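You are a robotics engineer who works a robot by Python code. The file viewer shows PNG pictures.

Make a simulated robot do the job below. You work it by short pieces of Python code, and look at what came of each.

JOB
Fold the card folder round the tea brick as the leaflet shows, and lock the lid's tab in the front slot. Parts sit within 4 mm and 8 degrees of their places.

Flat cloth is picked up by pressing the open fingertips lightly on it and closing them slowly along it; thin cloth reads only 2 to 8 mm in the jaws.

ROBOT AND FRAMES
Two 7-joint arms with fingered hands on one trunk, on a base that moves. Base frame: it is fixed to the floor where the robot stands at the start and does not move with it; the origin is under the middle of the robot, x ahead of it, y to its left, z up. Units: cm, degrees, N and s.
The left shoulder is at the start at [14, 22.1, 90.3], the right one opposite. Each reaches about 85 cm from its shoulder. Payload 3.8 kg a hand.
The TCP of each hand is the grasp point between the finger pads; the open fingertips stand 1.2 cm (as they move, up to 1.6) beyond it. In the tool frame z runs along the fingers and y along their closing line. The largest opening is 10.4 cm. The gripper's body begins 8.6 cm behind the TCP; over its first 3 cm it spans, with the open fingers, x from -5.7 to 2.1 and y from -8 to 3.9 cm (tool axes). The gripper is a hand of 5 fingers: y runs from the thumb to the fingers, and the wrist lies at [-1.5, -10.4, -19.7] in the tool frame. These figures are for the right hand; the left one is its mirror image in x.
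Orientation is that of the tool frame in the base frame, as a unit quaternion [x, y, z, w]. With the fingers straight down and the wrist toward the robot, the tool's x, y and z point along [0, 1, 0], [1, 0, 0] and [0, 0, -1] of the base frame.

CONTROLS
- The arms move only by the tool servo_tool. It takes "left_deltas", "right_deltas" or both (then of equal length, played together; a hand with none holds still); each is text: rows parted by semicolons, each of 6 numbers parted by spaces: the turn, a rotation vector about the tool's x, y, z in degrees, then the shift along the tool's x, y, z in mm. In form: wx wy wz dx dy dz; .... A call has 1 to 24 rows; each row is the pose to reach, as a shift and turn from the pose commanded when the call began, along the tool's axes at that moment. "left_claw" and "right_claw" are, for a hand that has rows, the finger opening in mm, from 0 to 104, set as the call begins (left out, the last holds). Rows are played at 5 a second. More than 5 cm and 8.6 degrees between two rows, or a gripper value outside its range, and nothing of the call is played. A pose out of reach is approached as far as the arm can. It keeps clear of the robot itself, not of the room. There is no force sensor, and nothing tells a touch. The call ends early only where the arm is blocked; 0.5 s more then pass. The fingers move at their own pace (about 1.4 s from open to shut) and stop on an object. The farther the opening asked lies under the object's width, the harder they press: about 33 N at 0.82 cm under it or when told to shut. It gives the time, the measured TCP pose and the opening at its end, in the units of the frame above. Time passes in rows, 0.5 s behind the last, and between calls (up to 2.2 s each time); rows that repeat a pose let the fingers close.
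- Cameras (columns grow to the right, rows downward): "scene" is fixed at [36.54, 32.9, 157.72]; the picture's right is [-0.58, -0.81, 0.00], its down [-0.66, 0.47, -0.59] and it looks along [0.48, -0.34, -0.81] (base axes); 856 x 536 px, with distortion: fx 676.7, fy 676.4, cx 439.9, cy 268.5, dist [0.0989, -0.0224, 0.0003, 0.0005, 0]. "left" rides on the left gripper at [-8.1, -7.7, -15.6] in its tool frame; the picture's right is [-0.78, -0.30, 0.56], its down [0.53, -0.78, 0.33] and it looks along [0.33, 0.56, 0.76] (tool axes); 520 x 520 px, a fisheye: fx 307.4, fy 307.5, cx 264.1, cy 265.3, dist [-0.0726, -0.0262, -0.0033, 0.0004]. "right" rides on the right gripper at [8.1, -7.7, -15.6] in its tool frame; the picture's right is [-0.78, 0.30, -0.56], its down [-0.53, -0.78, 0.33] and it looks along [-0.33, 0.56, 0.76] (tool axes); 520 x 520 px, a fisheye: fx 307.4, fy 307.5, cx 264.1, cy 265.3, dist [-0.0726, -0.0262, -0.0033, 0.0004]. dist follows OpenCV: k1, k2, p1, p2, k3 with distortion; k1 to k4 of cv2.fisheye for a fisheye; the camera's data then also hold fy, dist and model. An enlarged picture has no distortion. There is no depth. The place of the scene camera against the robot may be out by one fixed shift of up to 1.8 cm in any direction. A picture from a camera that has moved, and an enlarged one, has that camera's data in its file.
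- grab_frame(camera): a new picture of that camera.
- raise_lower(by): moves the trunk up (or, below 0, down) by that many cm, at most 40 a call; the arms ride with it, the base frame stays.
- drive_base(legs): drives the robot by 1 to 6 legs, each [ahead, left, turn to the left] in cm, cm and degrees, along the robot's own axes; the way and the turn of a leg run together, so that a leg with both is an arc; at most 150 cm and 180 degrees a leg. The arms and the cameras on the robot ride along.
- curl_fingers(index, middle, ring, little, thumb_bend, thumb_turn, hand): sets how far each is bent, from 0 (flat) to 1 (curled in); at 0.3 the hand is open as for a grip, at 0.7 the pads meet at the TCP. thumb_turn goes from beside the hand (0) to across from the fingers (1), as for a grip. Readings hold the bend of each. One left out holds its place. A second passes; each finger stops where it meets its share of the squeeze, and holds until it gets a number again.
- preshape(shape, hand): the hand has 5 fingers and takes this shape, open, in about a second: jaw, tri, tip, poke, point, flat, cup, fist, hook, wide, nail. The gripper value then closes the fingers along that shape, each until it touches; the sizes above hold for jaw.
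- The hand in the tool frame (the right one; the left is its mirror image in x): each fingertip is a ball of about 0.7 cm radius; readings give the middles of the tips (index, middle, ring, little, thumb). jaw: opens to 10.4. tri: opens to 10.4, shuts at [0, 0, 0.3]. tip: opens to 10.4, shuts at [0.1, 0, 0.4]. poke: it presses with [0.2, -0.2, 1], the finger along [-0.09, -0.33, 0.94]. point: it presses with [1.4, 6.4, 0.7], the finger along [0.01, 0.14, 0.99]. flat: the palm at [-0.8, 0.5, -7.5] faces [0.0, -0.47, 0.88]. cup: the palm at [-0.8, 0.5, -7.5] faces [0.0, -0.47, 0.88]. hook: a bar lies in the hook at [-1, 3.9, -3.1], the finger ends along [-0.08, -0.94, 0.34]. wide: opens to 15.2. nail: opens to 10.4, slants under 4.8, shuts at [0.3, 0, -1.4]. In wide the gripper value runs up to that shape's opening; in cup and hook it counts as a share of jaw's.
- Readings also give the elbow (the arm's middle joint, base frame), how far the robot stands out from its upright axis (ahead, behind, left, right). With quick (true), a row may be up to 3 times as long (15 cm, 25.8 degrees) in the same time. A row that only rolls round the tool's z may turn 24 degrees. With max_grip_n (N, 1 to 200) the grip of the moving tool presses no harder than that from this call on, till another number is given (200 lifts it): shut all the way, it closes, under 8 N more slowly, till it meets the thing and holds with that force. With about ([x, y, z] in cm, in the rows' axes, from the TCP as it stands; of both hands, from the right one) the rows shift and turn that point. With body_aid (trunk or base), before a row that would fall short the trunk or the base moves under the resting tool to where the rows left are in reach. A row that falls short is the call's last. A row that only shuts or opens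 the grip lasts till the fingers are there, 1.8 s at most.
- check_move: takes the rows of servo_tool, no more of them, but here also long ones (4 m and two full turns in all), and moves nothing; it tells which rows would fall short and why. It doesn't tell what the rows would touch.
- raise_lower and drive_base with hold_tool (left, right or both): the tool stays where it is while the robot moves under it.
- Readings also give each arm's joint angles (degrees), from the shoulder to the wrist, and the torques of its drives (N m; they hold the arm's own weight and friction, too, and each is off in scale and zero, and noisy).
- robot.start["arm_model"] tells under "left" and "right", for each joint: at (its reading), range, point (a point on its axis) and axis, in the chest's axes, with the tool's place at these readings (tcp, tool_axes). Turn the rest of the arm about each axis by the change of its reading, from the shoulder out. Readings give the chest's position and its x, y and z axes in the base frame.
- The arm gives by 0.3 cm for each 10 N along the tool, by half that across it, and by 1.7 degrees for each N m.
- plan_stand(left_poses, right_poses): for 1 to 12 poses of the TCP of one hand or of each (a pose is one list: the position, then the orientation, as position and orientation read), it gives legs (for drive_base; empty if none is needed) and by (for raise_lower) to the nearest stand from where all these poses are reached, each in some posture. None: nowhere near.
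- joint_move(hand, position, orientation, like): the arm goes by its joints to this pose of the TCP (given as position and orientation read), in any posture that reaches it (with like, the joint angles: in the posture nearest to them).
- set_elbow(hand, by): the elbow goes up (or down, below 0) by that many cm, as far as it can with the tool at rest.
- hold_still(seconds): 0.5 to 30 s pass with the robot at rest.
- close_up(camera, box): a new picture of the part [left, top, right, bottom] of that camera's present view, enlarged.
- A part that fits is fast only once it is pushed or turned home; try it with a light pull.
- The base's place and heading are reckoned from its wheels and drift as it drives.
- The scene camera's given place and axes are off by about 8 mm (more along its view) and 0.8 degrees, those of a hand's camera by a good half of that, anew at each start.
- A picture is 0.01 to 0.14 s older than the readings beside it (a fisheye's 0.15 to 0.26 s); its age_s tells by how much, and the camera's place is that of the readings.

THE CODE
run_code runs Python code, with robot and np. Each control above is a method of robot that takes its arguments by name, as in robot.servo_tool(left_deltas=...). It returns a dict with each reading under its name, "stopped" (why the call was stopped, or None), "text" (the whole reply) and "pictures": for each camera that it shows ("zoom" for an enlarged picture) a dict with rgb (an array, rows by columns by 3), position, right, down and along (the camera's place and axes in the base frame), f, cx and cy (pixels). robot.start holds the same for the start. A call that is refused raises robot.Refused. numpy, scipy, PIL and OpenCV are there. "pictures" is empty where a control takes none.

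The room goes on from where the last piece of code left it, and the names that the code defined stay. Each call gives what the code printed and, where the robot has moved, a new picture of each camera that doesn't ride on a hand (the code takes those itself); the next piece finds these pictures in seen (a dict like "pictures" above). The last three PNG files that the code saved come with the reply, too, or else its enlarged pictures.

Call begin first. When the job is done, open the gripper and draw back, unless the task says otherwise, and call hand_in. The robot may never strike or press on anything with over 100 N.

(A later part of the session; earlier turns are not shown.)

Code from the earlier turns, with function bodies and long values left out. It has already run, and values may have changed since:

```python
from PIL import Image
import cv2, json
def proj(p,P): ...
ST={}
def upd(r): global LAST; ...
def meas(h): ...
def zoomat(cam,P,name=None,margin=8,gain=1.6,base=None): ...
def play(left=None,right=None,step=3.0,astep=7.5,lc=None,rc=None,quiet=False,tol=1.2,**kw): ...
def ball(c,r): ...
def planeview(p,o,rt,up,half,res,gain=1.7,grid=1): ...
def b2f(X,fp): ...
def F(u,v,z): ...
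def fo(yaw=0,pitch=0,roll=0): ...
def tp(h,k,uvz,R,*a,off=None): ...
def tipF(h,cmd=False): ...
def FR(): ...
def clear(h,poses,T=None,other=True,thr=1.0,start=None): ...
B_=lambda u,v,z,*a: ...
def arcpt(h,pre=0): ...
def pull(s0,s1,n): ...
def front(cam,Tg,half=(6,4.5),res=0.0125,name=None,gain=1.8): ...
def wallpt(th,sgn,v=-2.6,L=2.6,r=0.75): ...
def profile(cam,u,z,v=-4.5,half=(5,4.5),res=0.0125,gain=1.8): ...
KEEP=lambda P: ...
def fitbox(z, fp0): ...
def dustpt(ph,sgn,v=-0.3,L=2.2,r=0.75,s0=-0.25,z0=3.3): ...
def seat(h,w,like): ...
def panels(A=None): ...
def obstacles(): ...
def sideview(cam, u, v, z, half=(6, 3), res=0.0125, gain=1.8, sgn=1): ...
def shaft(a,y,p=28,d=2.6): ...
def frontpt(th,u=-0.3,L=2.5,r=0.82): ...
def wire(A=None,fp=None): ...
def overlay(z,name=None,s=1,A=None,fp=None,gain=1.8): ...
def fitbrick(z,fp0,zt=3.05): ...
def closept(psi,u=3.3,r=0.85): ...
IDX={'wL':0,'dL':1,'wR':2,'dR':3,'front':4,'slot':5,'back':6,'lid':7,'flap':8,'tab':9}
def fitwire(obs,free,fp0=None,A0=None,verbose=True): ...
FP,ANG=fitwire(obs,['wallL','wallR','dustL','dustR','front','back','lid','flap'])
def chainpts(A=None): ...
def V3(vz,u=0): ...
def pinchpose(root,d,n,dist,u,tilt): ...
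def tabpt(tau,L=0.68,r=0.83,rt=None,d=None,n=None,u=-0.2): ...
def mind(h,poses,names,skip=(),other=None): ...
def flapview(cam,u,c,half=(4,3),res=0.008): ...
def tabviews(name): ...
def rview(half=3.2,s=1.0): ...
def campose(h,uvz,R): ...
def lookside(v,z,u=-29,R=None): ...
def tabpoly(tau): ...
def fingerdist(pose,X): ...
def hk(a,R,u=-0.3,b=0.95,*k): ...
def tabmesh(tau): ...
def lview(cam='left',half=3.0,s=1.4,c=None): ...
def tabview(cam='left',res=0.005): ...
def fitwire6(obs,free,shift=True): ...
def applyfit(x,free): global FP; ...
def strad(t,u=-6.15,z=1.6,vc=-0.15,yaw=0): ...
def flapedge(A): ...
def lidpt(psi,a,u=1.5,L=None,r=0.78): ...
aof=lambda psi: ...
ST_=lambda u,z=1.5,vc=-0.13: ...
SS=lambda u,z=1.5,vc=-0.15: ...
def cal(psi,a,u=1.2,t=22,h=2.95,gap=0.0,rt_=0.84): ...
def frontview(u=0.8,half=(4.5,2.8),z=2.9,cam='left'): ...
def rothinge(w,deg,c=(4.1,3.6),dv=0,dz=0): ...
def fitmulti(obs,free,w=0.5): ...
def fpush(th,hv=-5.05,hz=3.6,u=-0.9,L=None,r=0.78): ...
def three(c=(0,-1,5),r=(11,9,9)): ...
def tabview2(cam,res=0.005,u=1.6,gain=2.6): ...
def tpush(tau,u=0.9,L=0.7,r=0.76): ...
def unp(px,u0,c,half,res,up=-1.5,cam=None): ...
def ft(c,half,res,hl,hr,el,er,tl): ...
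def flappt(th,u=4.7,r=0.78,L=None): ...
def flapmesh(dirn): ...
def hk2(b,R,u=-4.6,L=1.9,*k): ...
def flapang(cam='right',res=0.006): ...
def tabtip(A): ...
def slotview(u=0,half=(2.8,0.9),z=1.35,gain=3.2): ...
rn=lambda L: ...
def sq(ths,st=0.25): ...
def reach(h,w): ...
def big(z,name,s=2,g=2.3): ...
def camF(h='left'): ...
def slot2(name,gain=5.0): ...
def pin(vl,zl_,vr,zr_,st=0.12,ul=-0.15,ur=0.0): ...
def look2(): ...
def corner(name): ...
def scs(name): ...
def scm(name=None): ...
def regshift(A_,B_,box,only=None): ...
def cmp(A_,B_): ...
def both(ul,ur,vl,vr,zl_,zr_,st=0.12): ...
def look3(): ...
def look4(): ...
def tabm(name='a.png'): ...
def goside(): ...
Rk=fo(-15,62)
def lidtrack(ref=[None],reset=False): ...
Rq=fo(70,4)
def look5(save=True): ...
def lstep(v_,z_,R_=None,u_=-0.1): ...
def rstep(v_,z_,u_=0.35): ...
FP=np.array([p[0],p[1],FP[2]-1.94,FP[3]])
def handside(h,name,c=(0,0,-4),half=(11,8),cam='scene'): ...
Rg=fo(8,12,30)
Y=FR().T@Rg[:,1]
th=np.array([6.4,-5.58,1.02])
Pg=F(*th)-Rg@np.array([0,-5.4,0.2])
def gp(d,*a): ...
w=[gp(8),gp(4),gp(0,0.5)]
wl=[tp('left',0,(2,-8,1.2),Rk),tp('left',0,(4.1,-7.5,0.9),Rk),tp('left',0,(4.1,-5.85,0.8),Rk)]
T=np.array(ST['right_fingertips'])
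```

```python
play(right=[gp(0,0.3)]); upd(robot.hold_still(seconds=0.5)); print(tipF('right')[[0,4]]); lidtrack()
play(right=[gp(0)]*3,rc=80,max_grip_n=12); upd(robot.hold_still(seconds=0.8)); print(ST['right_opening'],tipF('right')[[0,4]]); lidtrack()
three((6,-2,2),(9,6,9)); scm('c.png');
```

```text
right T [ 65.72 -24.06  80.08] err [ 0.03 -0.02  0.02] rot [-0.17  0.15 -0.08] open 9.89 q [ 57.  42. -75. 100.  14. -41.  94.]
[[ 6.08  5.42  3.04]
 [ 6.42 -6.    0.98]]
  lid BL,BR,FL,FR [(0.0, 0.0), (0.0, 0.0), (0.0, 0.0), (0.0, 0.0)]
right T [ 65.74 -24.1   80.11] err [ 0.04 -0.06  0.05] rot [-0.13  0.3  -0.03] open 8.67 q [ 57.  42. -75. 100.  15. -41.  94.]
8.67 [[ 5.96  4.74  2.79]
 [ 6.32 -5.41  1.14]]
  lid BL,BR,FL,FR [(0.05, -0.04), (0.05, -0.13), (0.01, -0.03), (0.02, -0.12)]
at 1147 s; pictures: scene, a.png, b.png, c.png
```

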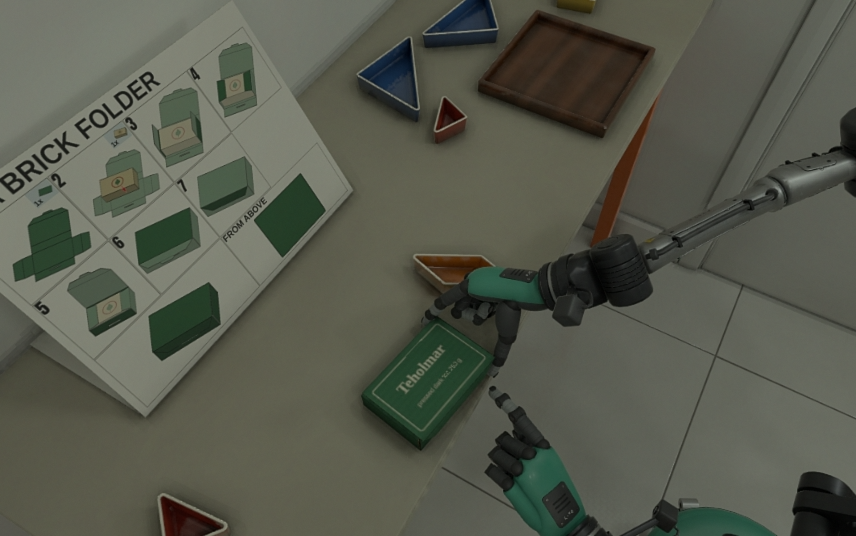

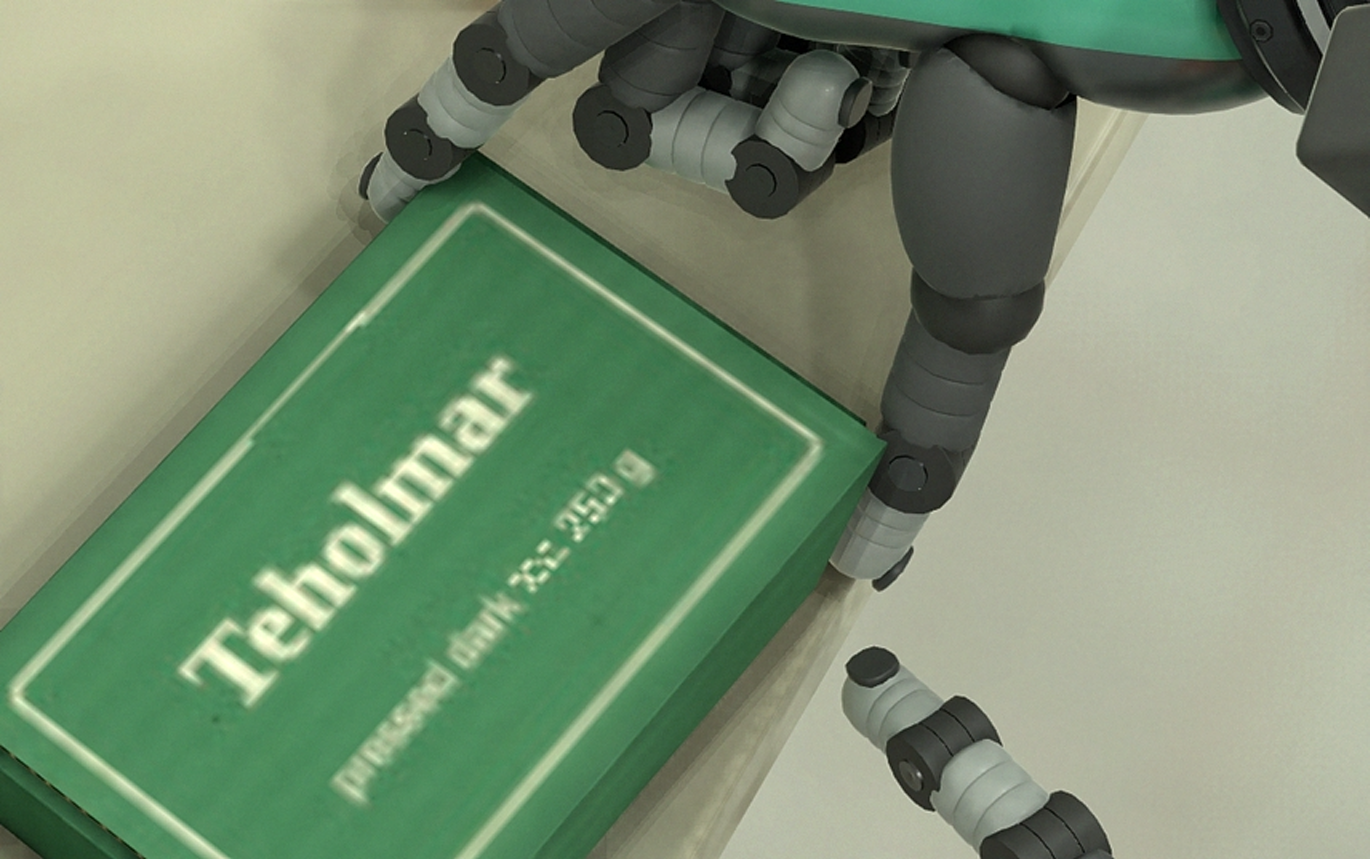

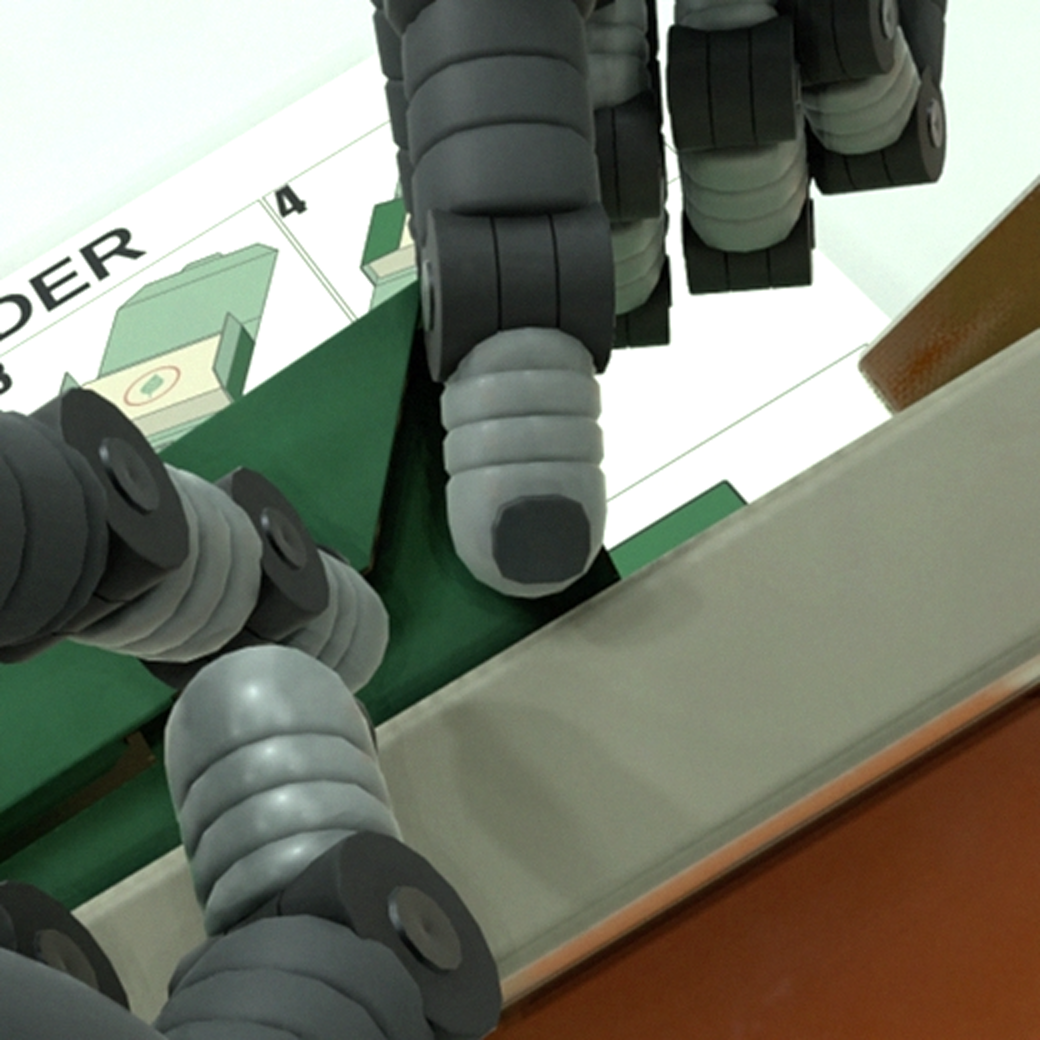

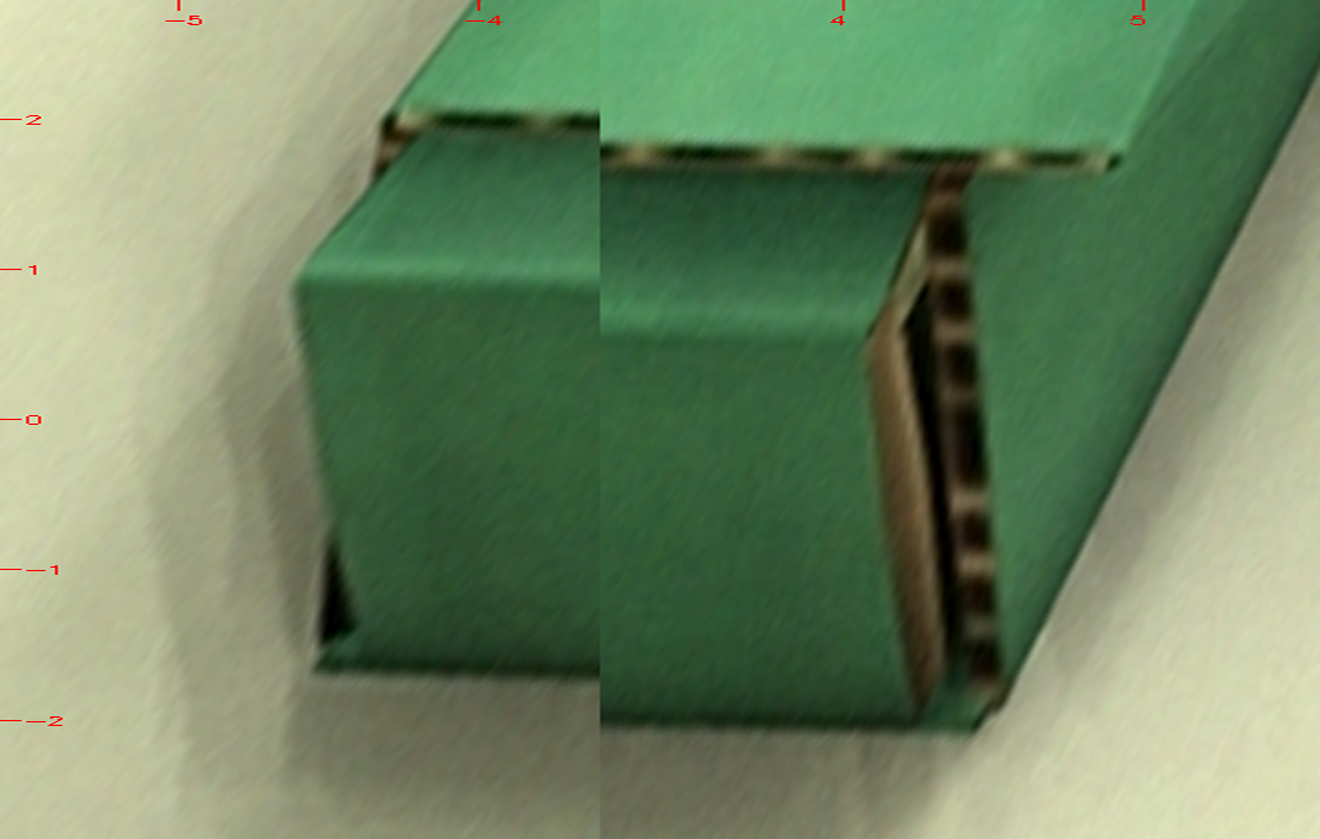

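```python
def look6(save=True,u0=0.3):
    im=profile('left',u0,1.4,v=-4.8,half=(2.6,0.7),res=0.004,gain=5.0).astype(float)
    if save: Image.fromarray(cv2.resize(np.clip(im,0,255).astype(np.uint8),None,fx=1.0,fy=2,interpolation=cv2.INTER_CUBIC)).save('a.png')
    c=camF(); print('cam',np.round(c,2),'tb',round((1.3-c[2])/(-4.8-c[1]),3)); return im
im=look6(); big(zoomat('right',ball(F(3,-5,2),4.5)),'b.png',2,2.6)
```

```text
cam [  6.12 -28.59  -4.19] tb 0.231
at 1147 s; pictures: a.png, b.png
```

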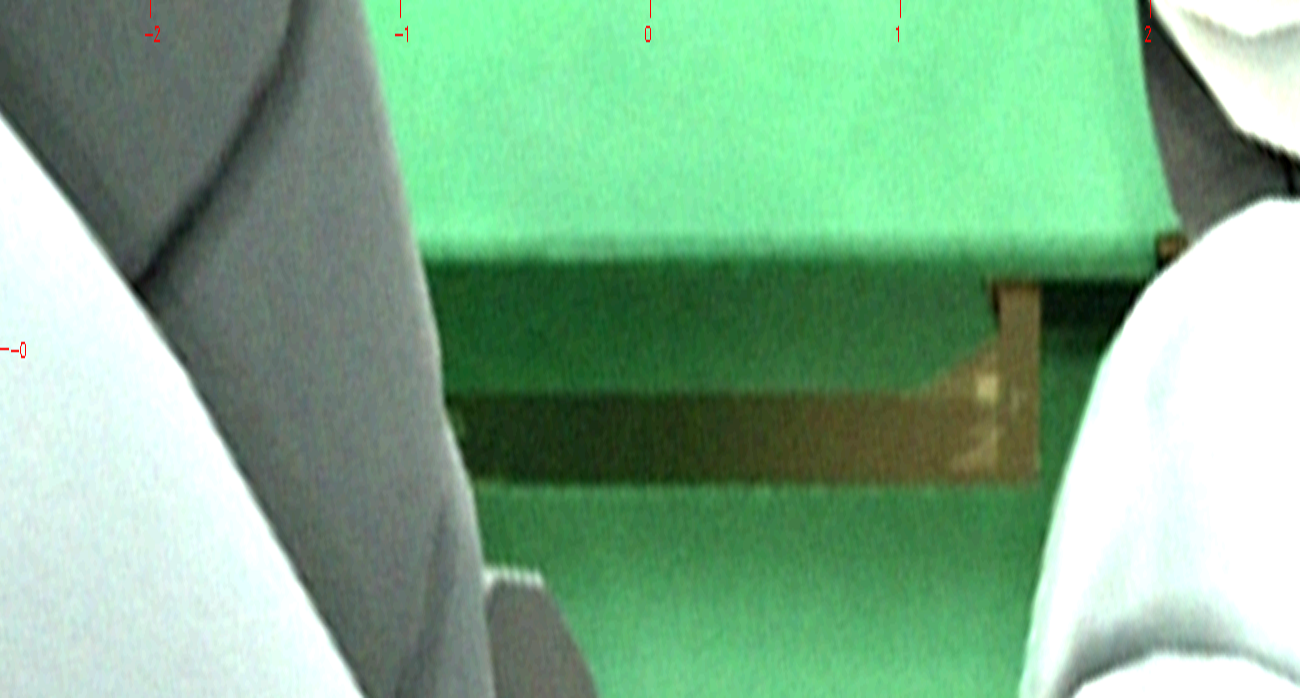

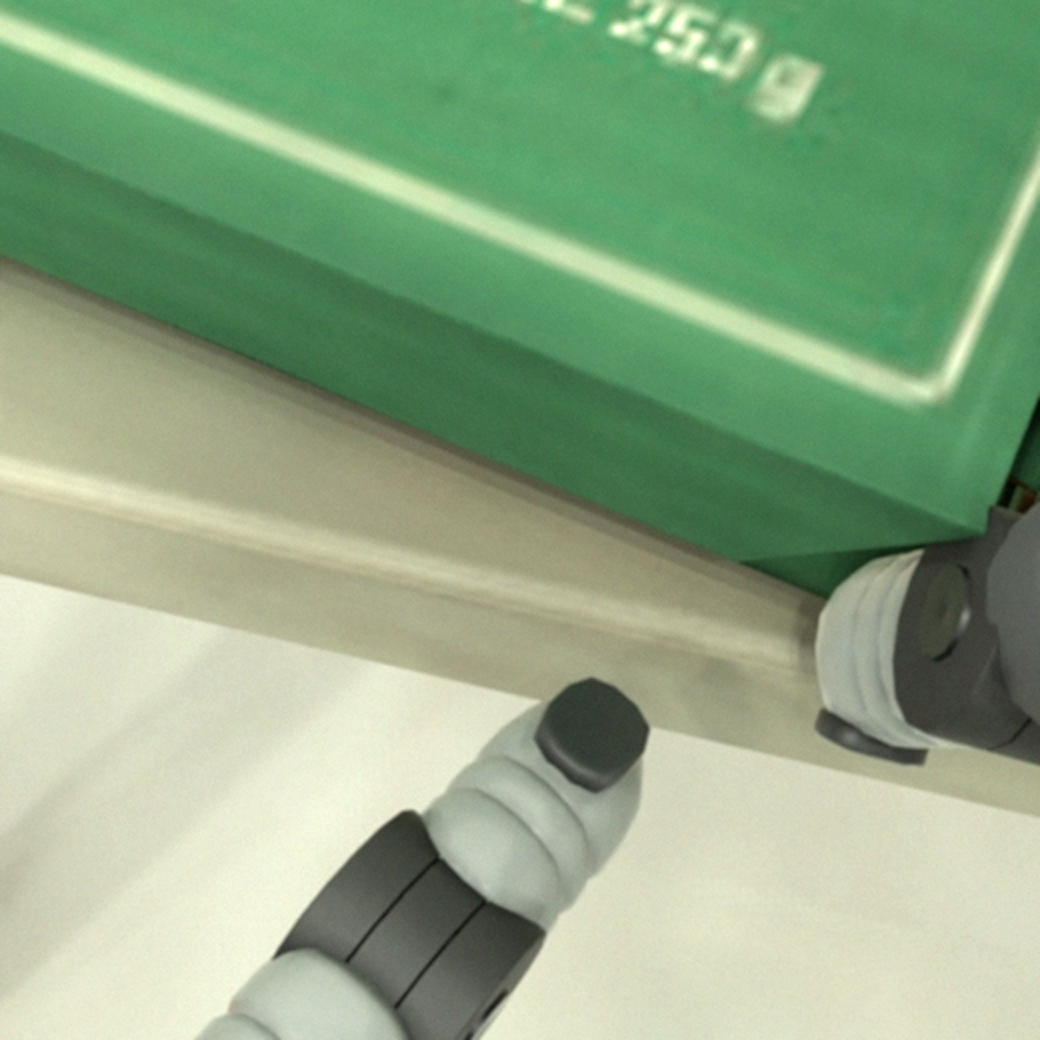

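```python
p=F(0.03,-0.08,0); FP=np.array([p[0],p[1],FP[2]-0.46,FP[3]]); ANG.update(front=92.5)
zs=zoomat('scene',ball(F(-5.5,-5,1.8),3.0))
def flapov(z,name,angs=(76,81,86,91),s=1.6,gain=3.2):
    im=cv2.resize(np.clip(z['rgb']*gain,0,255).astype(np.uint8),None,fx=s,fy=s,interpolation=cv2.INTER_CUBIC)
    for a in angs:
        A=dict(ANG); A['flap']=a; P=wire(A)[IDX['flap']]
        for q in (proj(z,np.array(P))+.5)*s-.5: cv2.circle(im,(int(round(q[0])),int(round(q[1]))),2,(255,255,0) if a!=86 else (255,0,0),-1)
    Image.fromarray(im).save(name)
flapov(zs,'a.png'); print(np.round(b2f(np.array(wire()[IDX['flap']]),FP),2))
zr=zoomat('right',ball(F(5,-5,2),2.5)); flapov(zr,'b.png',s=2)
```

```text
[[-6.79 -5.09  3.64]
 [-4.8  -5.25  1.43]
 [ 4.8  -5.25  1.43]
 [ 6.79 -5.09  3.64]]
at 1147 s; pictures: a.png, b.png
```

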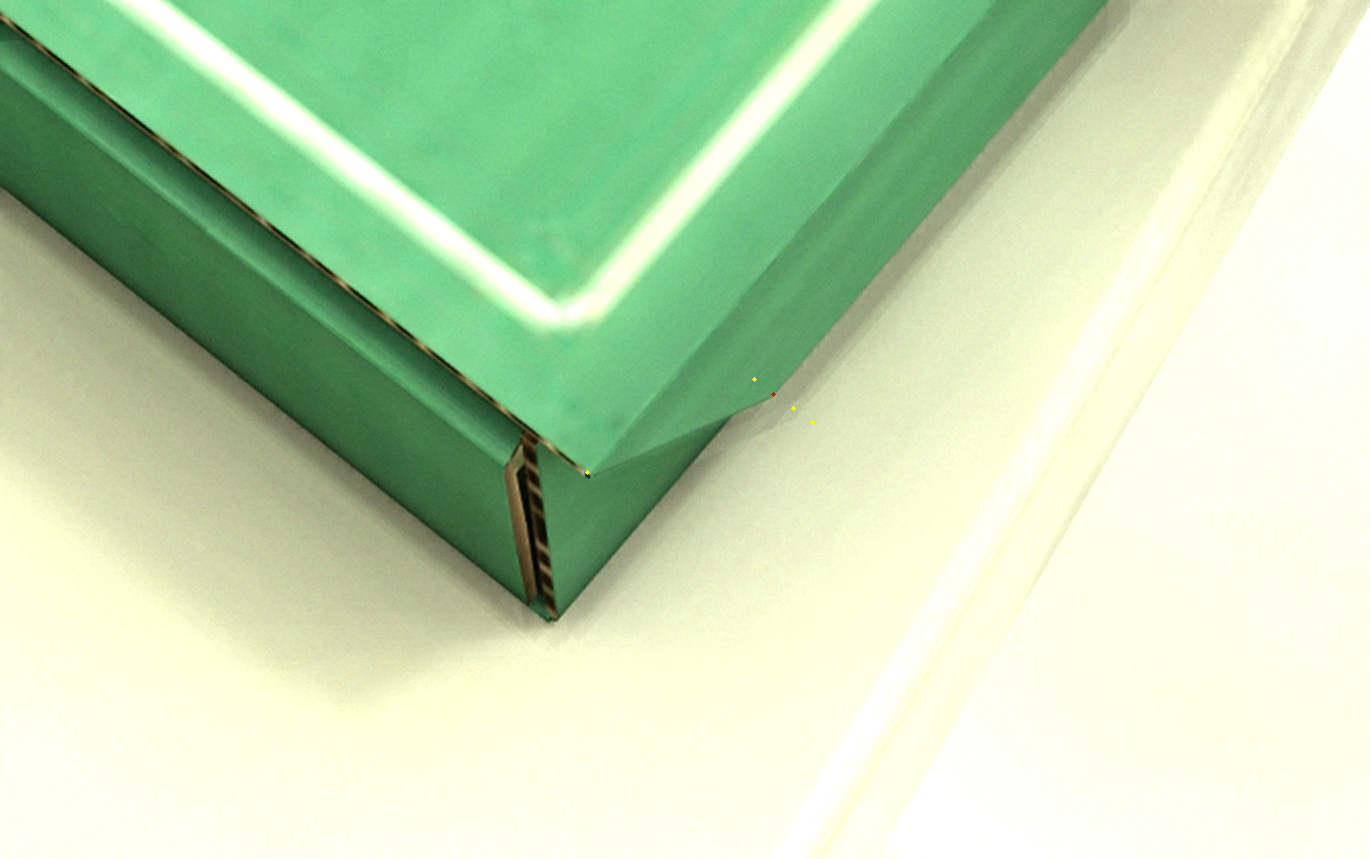

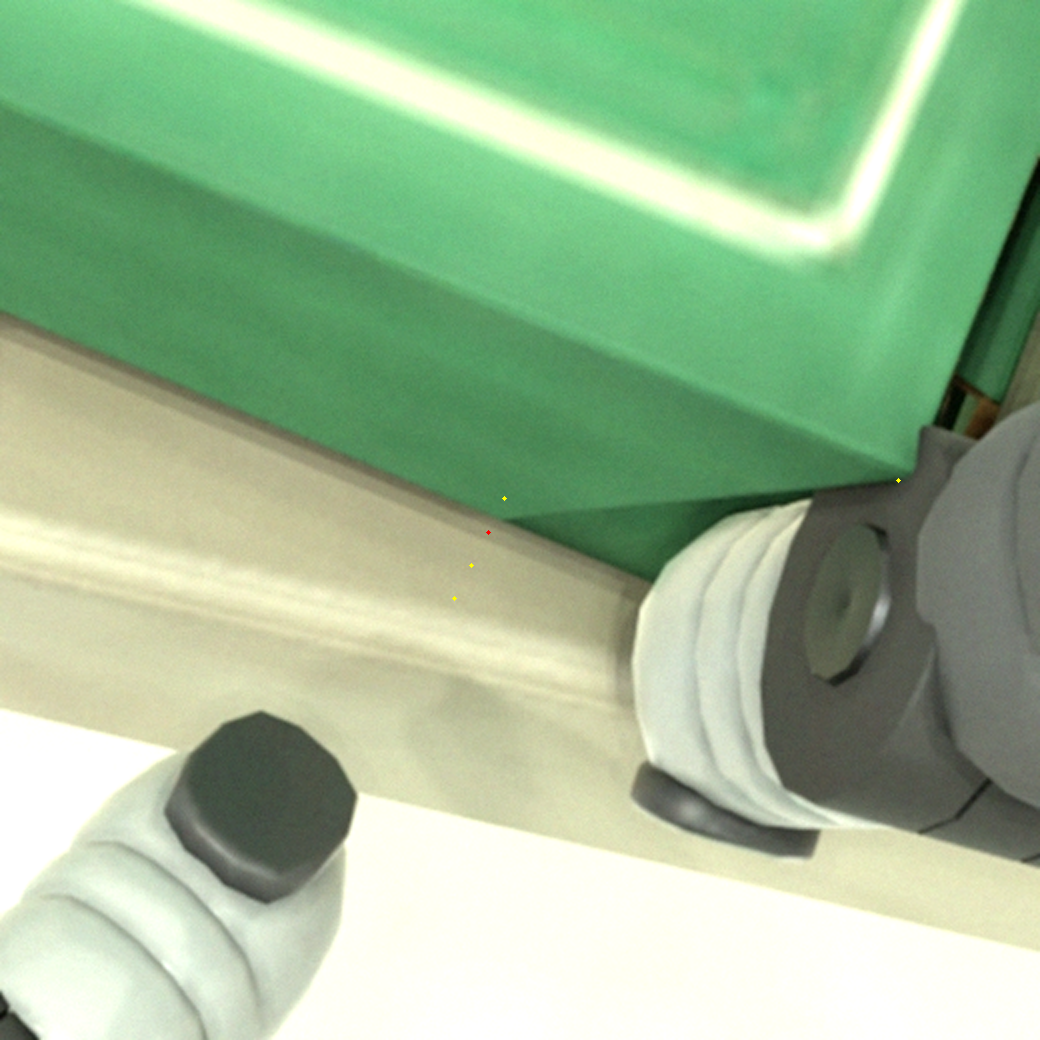

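```python
play(right=[gp(0)]*3,rc=104); upd(robot.hold_still(seconds=1.0)); print(ST['right_opening']); lidtrack(); im=look6(); scm('c.png'); zs=zoomat('scene',ball(F(-5.5,-5,1.8),3.0)); flapov(zs,'b.png',s=1.2)
```

```text
right T [ 65.72 -24.09  80.07] err [ 0.03 -0.04  0.01] rot [-0.26  0.1  -0.1 ] open 9.74 q [ 57.  42. -75. 100.  14. -41.  94.]
9.74
  lid BL,BR,FL,FR [(0.0, 0.0), (-0.01, 0.0), (0.01, 0.01), (0.02, 0.01)]
cam [  6.32 -28.47  -4.18] tb 0.232
at 1158 s; pictures: scene, a.png, c.png, b.png
```

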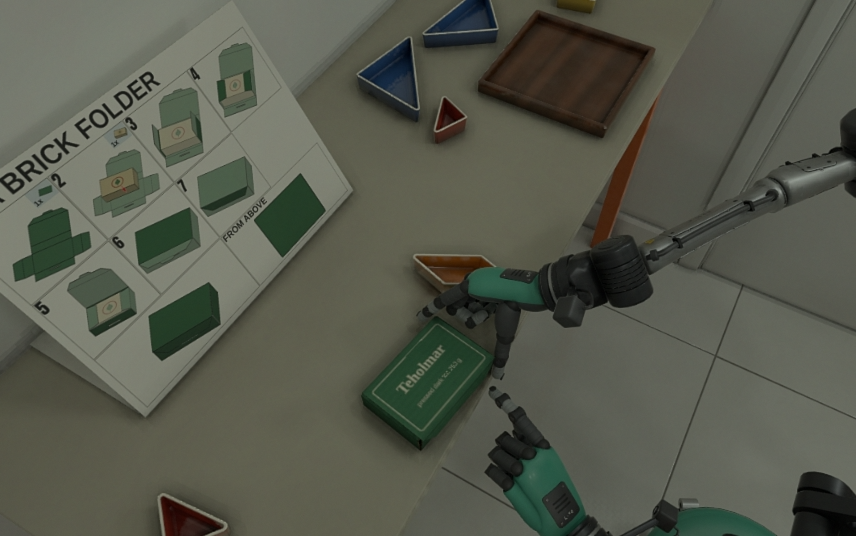

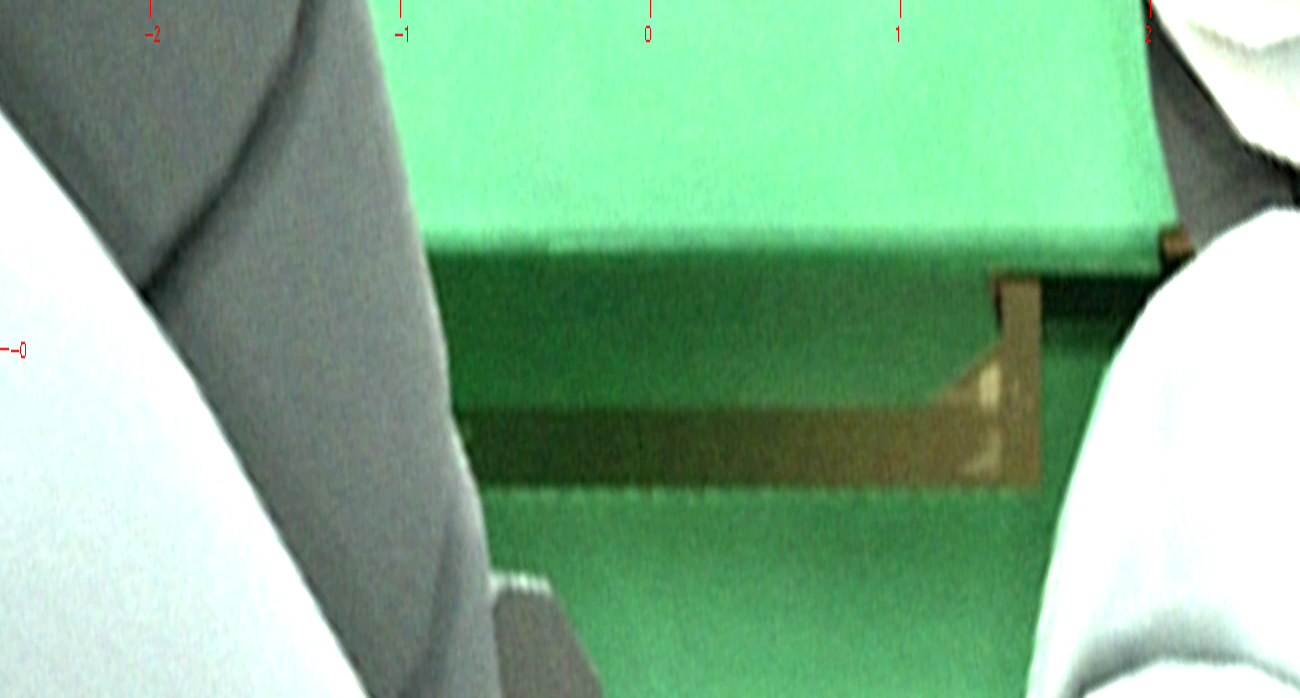

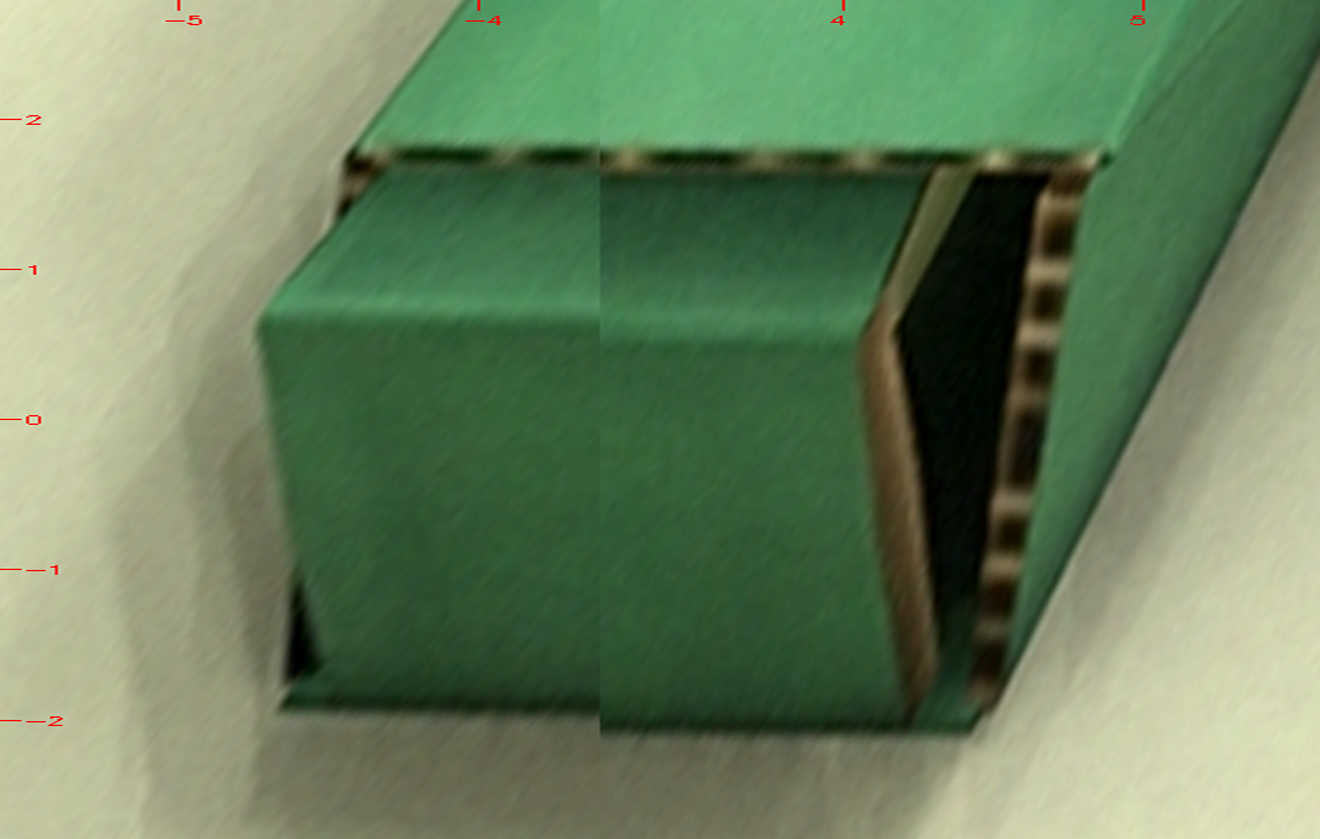

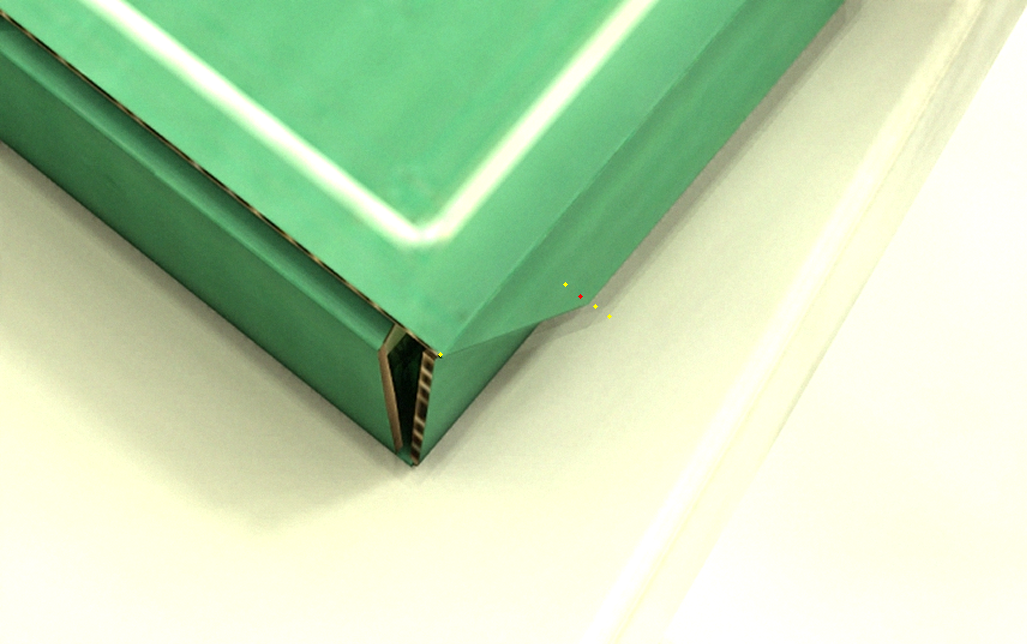

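```python
wl=[tp('left',0,(0,-7.3,1.7),Rk,1.2),tp('left',0,(0,-6.4,1.7),Rk,0.4),tp('left',0,(0,-5.85,1.7),Rk,0.1)]
w=[gp(3,0.8),gp(8)]
clear('left',wl,thr=0.8); clear('right',w,thr=0.5)
play(left=wl,right=w); upd(robot.hold_still(seconds=0.5)); lidtrack(); look5(); scm('c.png'); zs=zoomat('scene',ball(F(-5.5,-5,1.8),3.0)); flapov(zs,'b.png',s=1.2)
```

```text
left clearance {('flap', 'i3T'): -0.23, ('tab', 'i3T'): -0.14, ('flap', 'i3'): 0.13, ('tab', 'i3'): 0.28, ('front', 'i3T'): 0.34, ('front', 'i3'): 0.69}
right clearance {}
left T [ 58.85 -14.64  73.96] err [-0.1  -0.05 -0.12] rot [-0.11 -0.05 -0.04] open 9.59 q [  -6.   -2.  -10.   87.  153.  -28. -157.]
right T [ 64.02 -27.89  86.88] err [0.04 0.04 0.04] rot [-0.26  0.1  -0.1 ] open 9.74 q [ 62.  53. -74. 112.  24. -45.  91.]
  lid BL,BR,FL,FR [(0.01, 0.25), (0.01, 0.29), (0.04, 0.26), (0.04, 0.29)]
tanb 0.212 slot-low row 220  tip over slot-low 0.101 flap over slot-low 0.411 alpha -4.6
at 1167 s; pictures: scene, a.png, c.png, b.png
```

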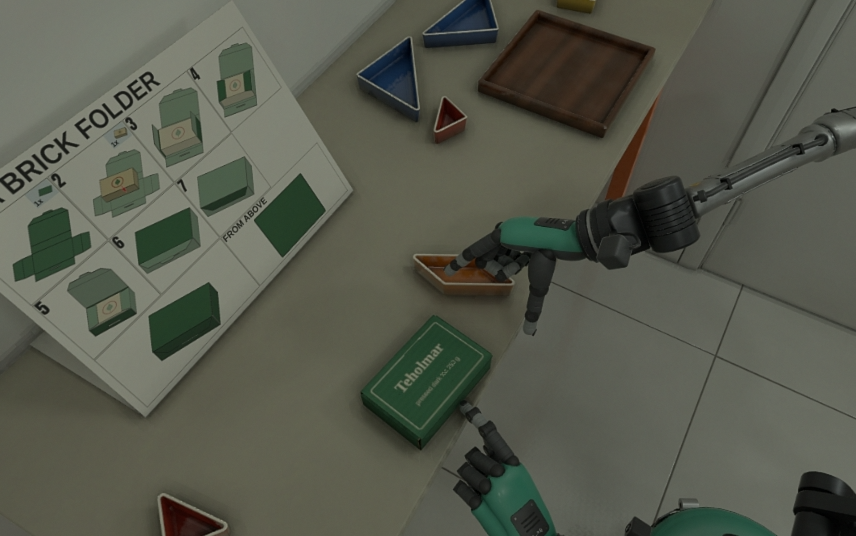

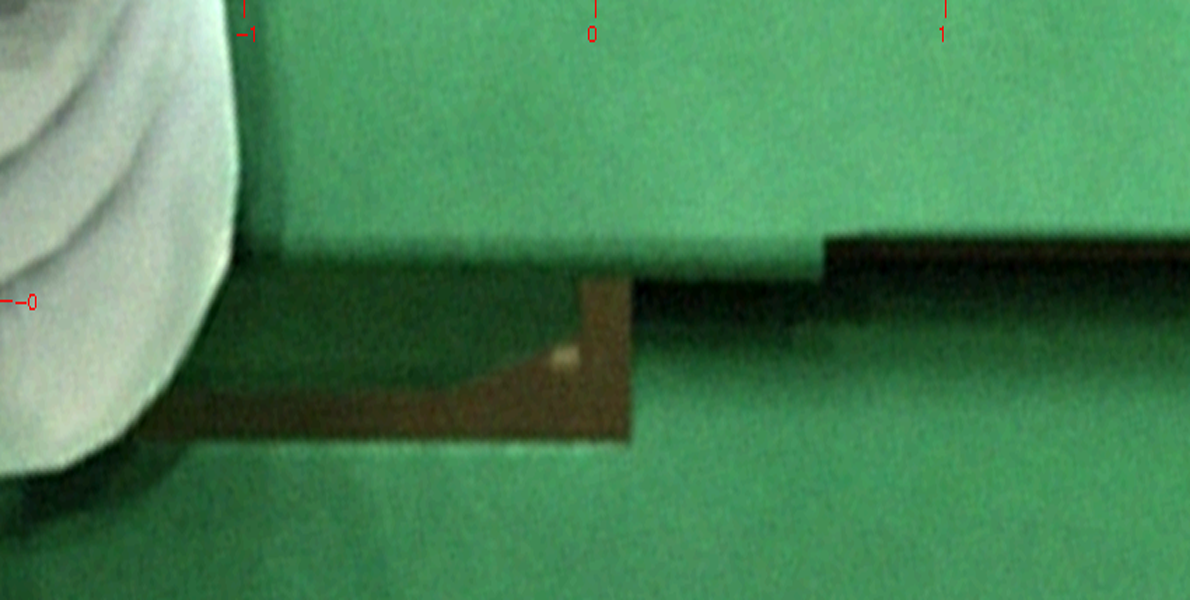

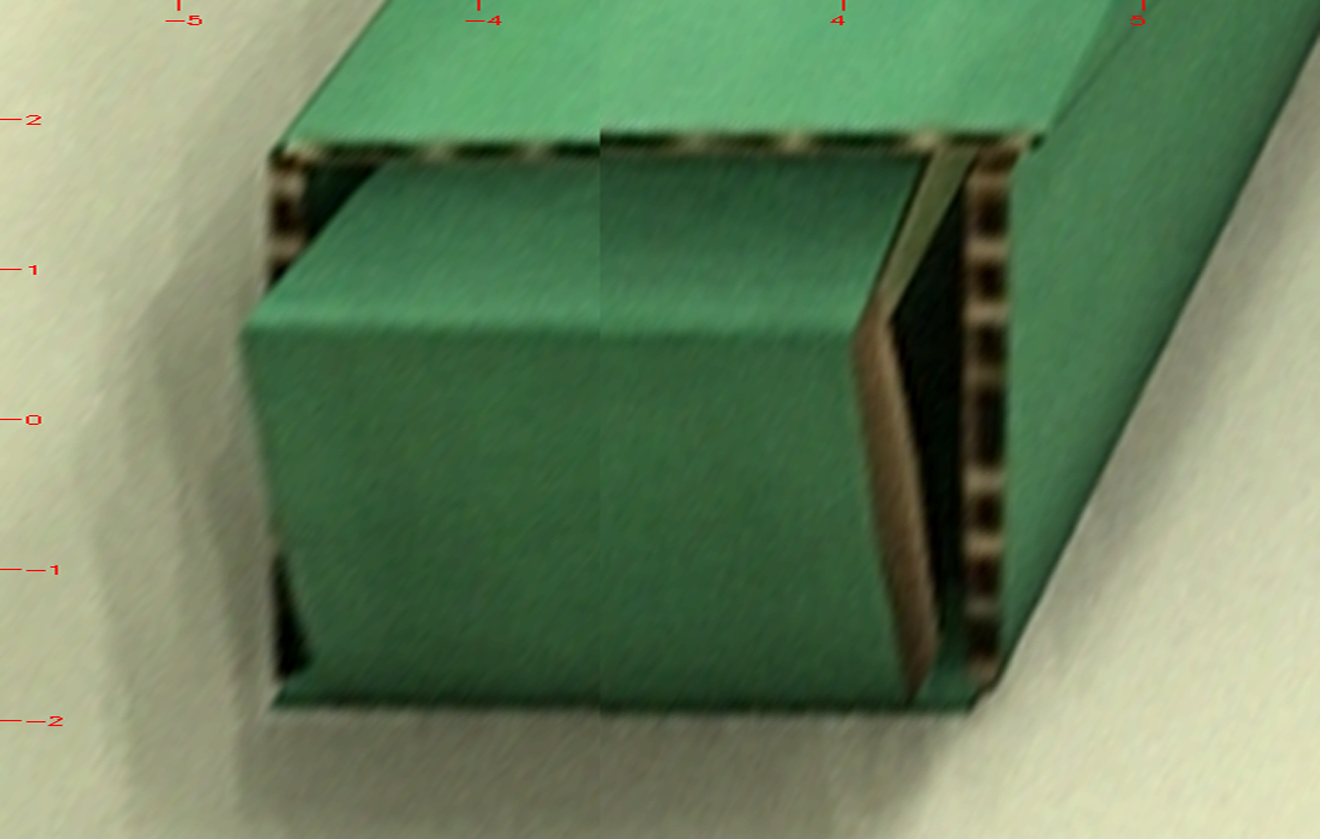

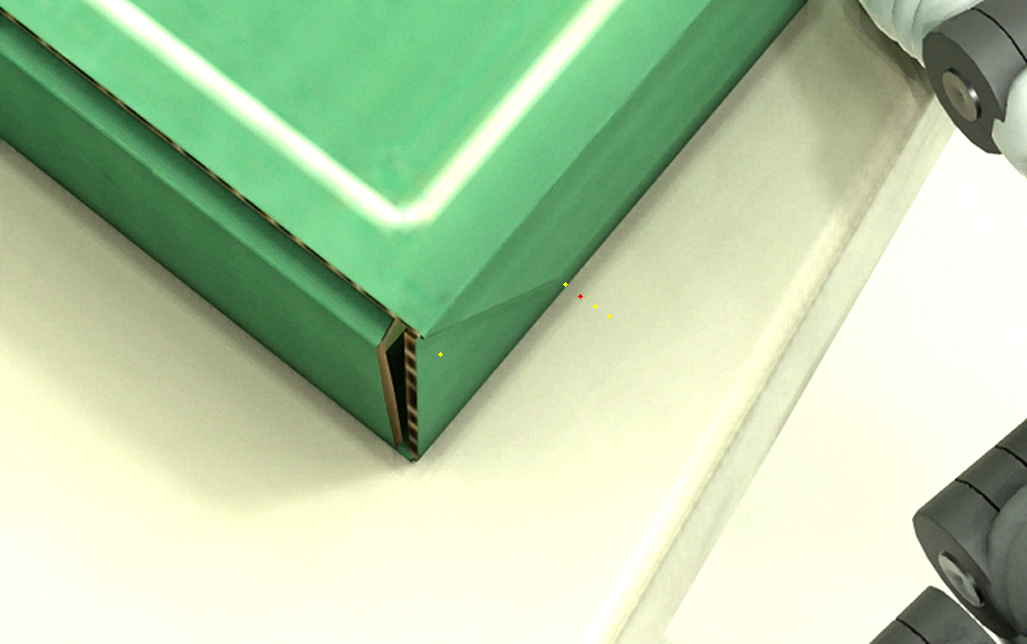

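```python
ANG.update(back=89.5,lid=90.3,flap=86,front=89.5,tab=90,wall=84,wallL=84,wallR=85)
play(right=[(F(9,-1.5,14),fo(35,8,15))],quiet=True)
upd(robot.preshape(shape='point',hand='right')); upd(robot.hold_still(seconds=0.6)); print(ST['right_fingertips'])
w=[tp('right',0,(5,2,11),Rq),tp('right',0,(0.2,3.6,6),Rq),tp('right',0,(0.2,3.7,4.7),Rq,0.5),tp('right',0,(0.2,3.7,4.2),Rq,0.2),tp('right',0,(0.33,3.7,3.6),Rq,0.15)]
print(reach('right',w)); clear('right',w[:3],thr=1.0)
play(right=w,max_grip_n=200); upd(robot.hold_still(seconds=0.5)); print(tipF('right')[0]); lidtrack(); look5()
def lstep(v_,z_,R_=None,u_=0):
    play(left=[tp('left',0,(u_,v_,z_),Rk if R_ is None else R_,0.06)],quiet=True); upd(robot.hold_still(seconds=0.5)); print('cmd',v_,z_,tipF('left')[0],end=' '); look5(); lidtrack(); scm('c.png')
lstep(-5.7,1.65); lstep(-5.55,1.6)
zs=zoomat('scene',ball(F(-5.5,-5,1.8),3.0)); flapov(zs,'b.png',s=1.2)
```

```text
[[1.43, 6.28, -0.05], [-0.98, -0.69, -5.85], [-2.51, -0.87, -6.29], [-3.71, -0.92, -6.65], [1.84, 3.06, -2.67]]
True
right clearance {('lid', 'i3T'): 0.46, ('back', 'i3T'): 0.72, ('lid', 'i3'): 0.9}
right T [ 68.82 -25.    81.36] err [-0.04  0.05  0.2 ] rot [ 0.41 -0.23  0.14] open 9.59 q [ 76.  31. -81.  70.  96. -45. -36.]
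[0.22 3.66 4.1 ]
  lid BL,BR,FL,FR [(0.0, 0.26), (-0.35, -0.13), (0.01, 0.25), (0.01, 0.29)]
tanb 0.210 slot-low row 226  tip over slot-low 0.093 flap over slot-low 0.399 alpha -4.5
cmd -5.7 1.65 [ 0.07 -5.54  1.76] tanb 0.210 slot-low row 242  tip over slot-low 0.241 flap over slot-low 0.278 alpha 14.4
  lid BL,BR,FL,FR [(0.01, 0.36), (-0.42, -0.1), (0.01, 0.35), (0.01, 0.38)]
cmd -5.55 1.6 [ 0.04 -5.6   1.64] tanb 0.221 slot-low row 227  tip over slot-low 0.223 flap over slot-low 0.268 alpha 14.5
  lid BL,BR,FL,FR [(0.02, 0.41), (-0.35, -0.05), (0.02, 0.39), (0.01, 0.41)]
at 1181 s; pictures: scene, a.png, c.png, b.png
```

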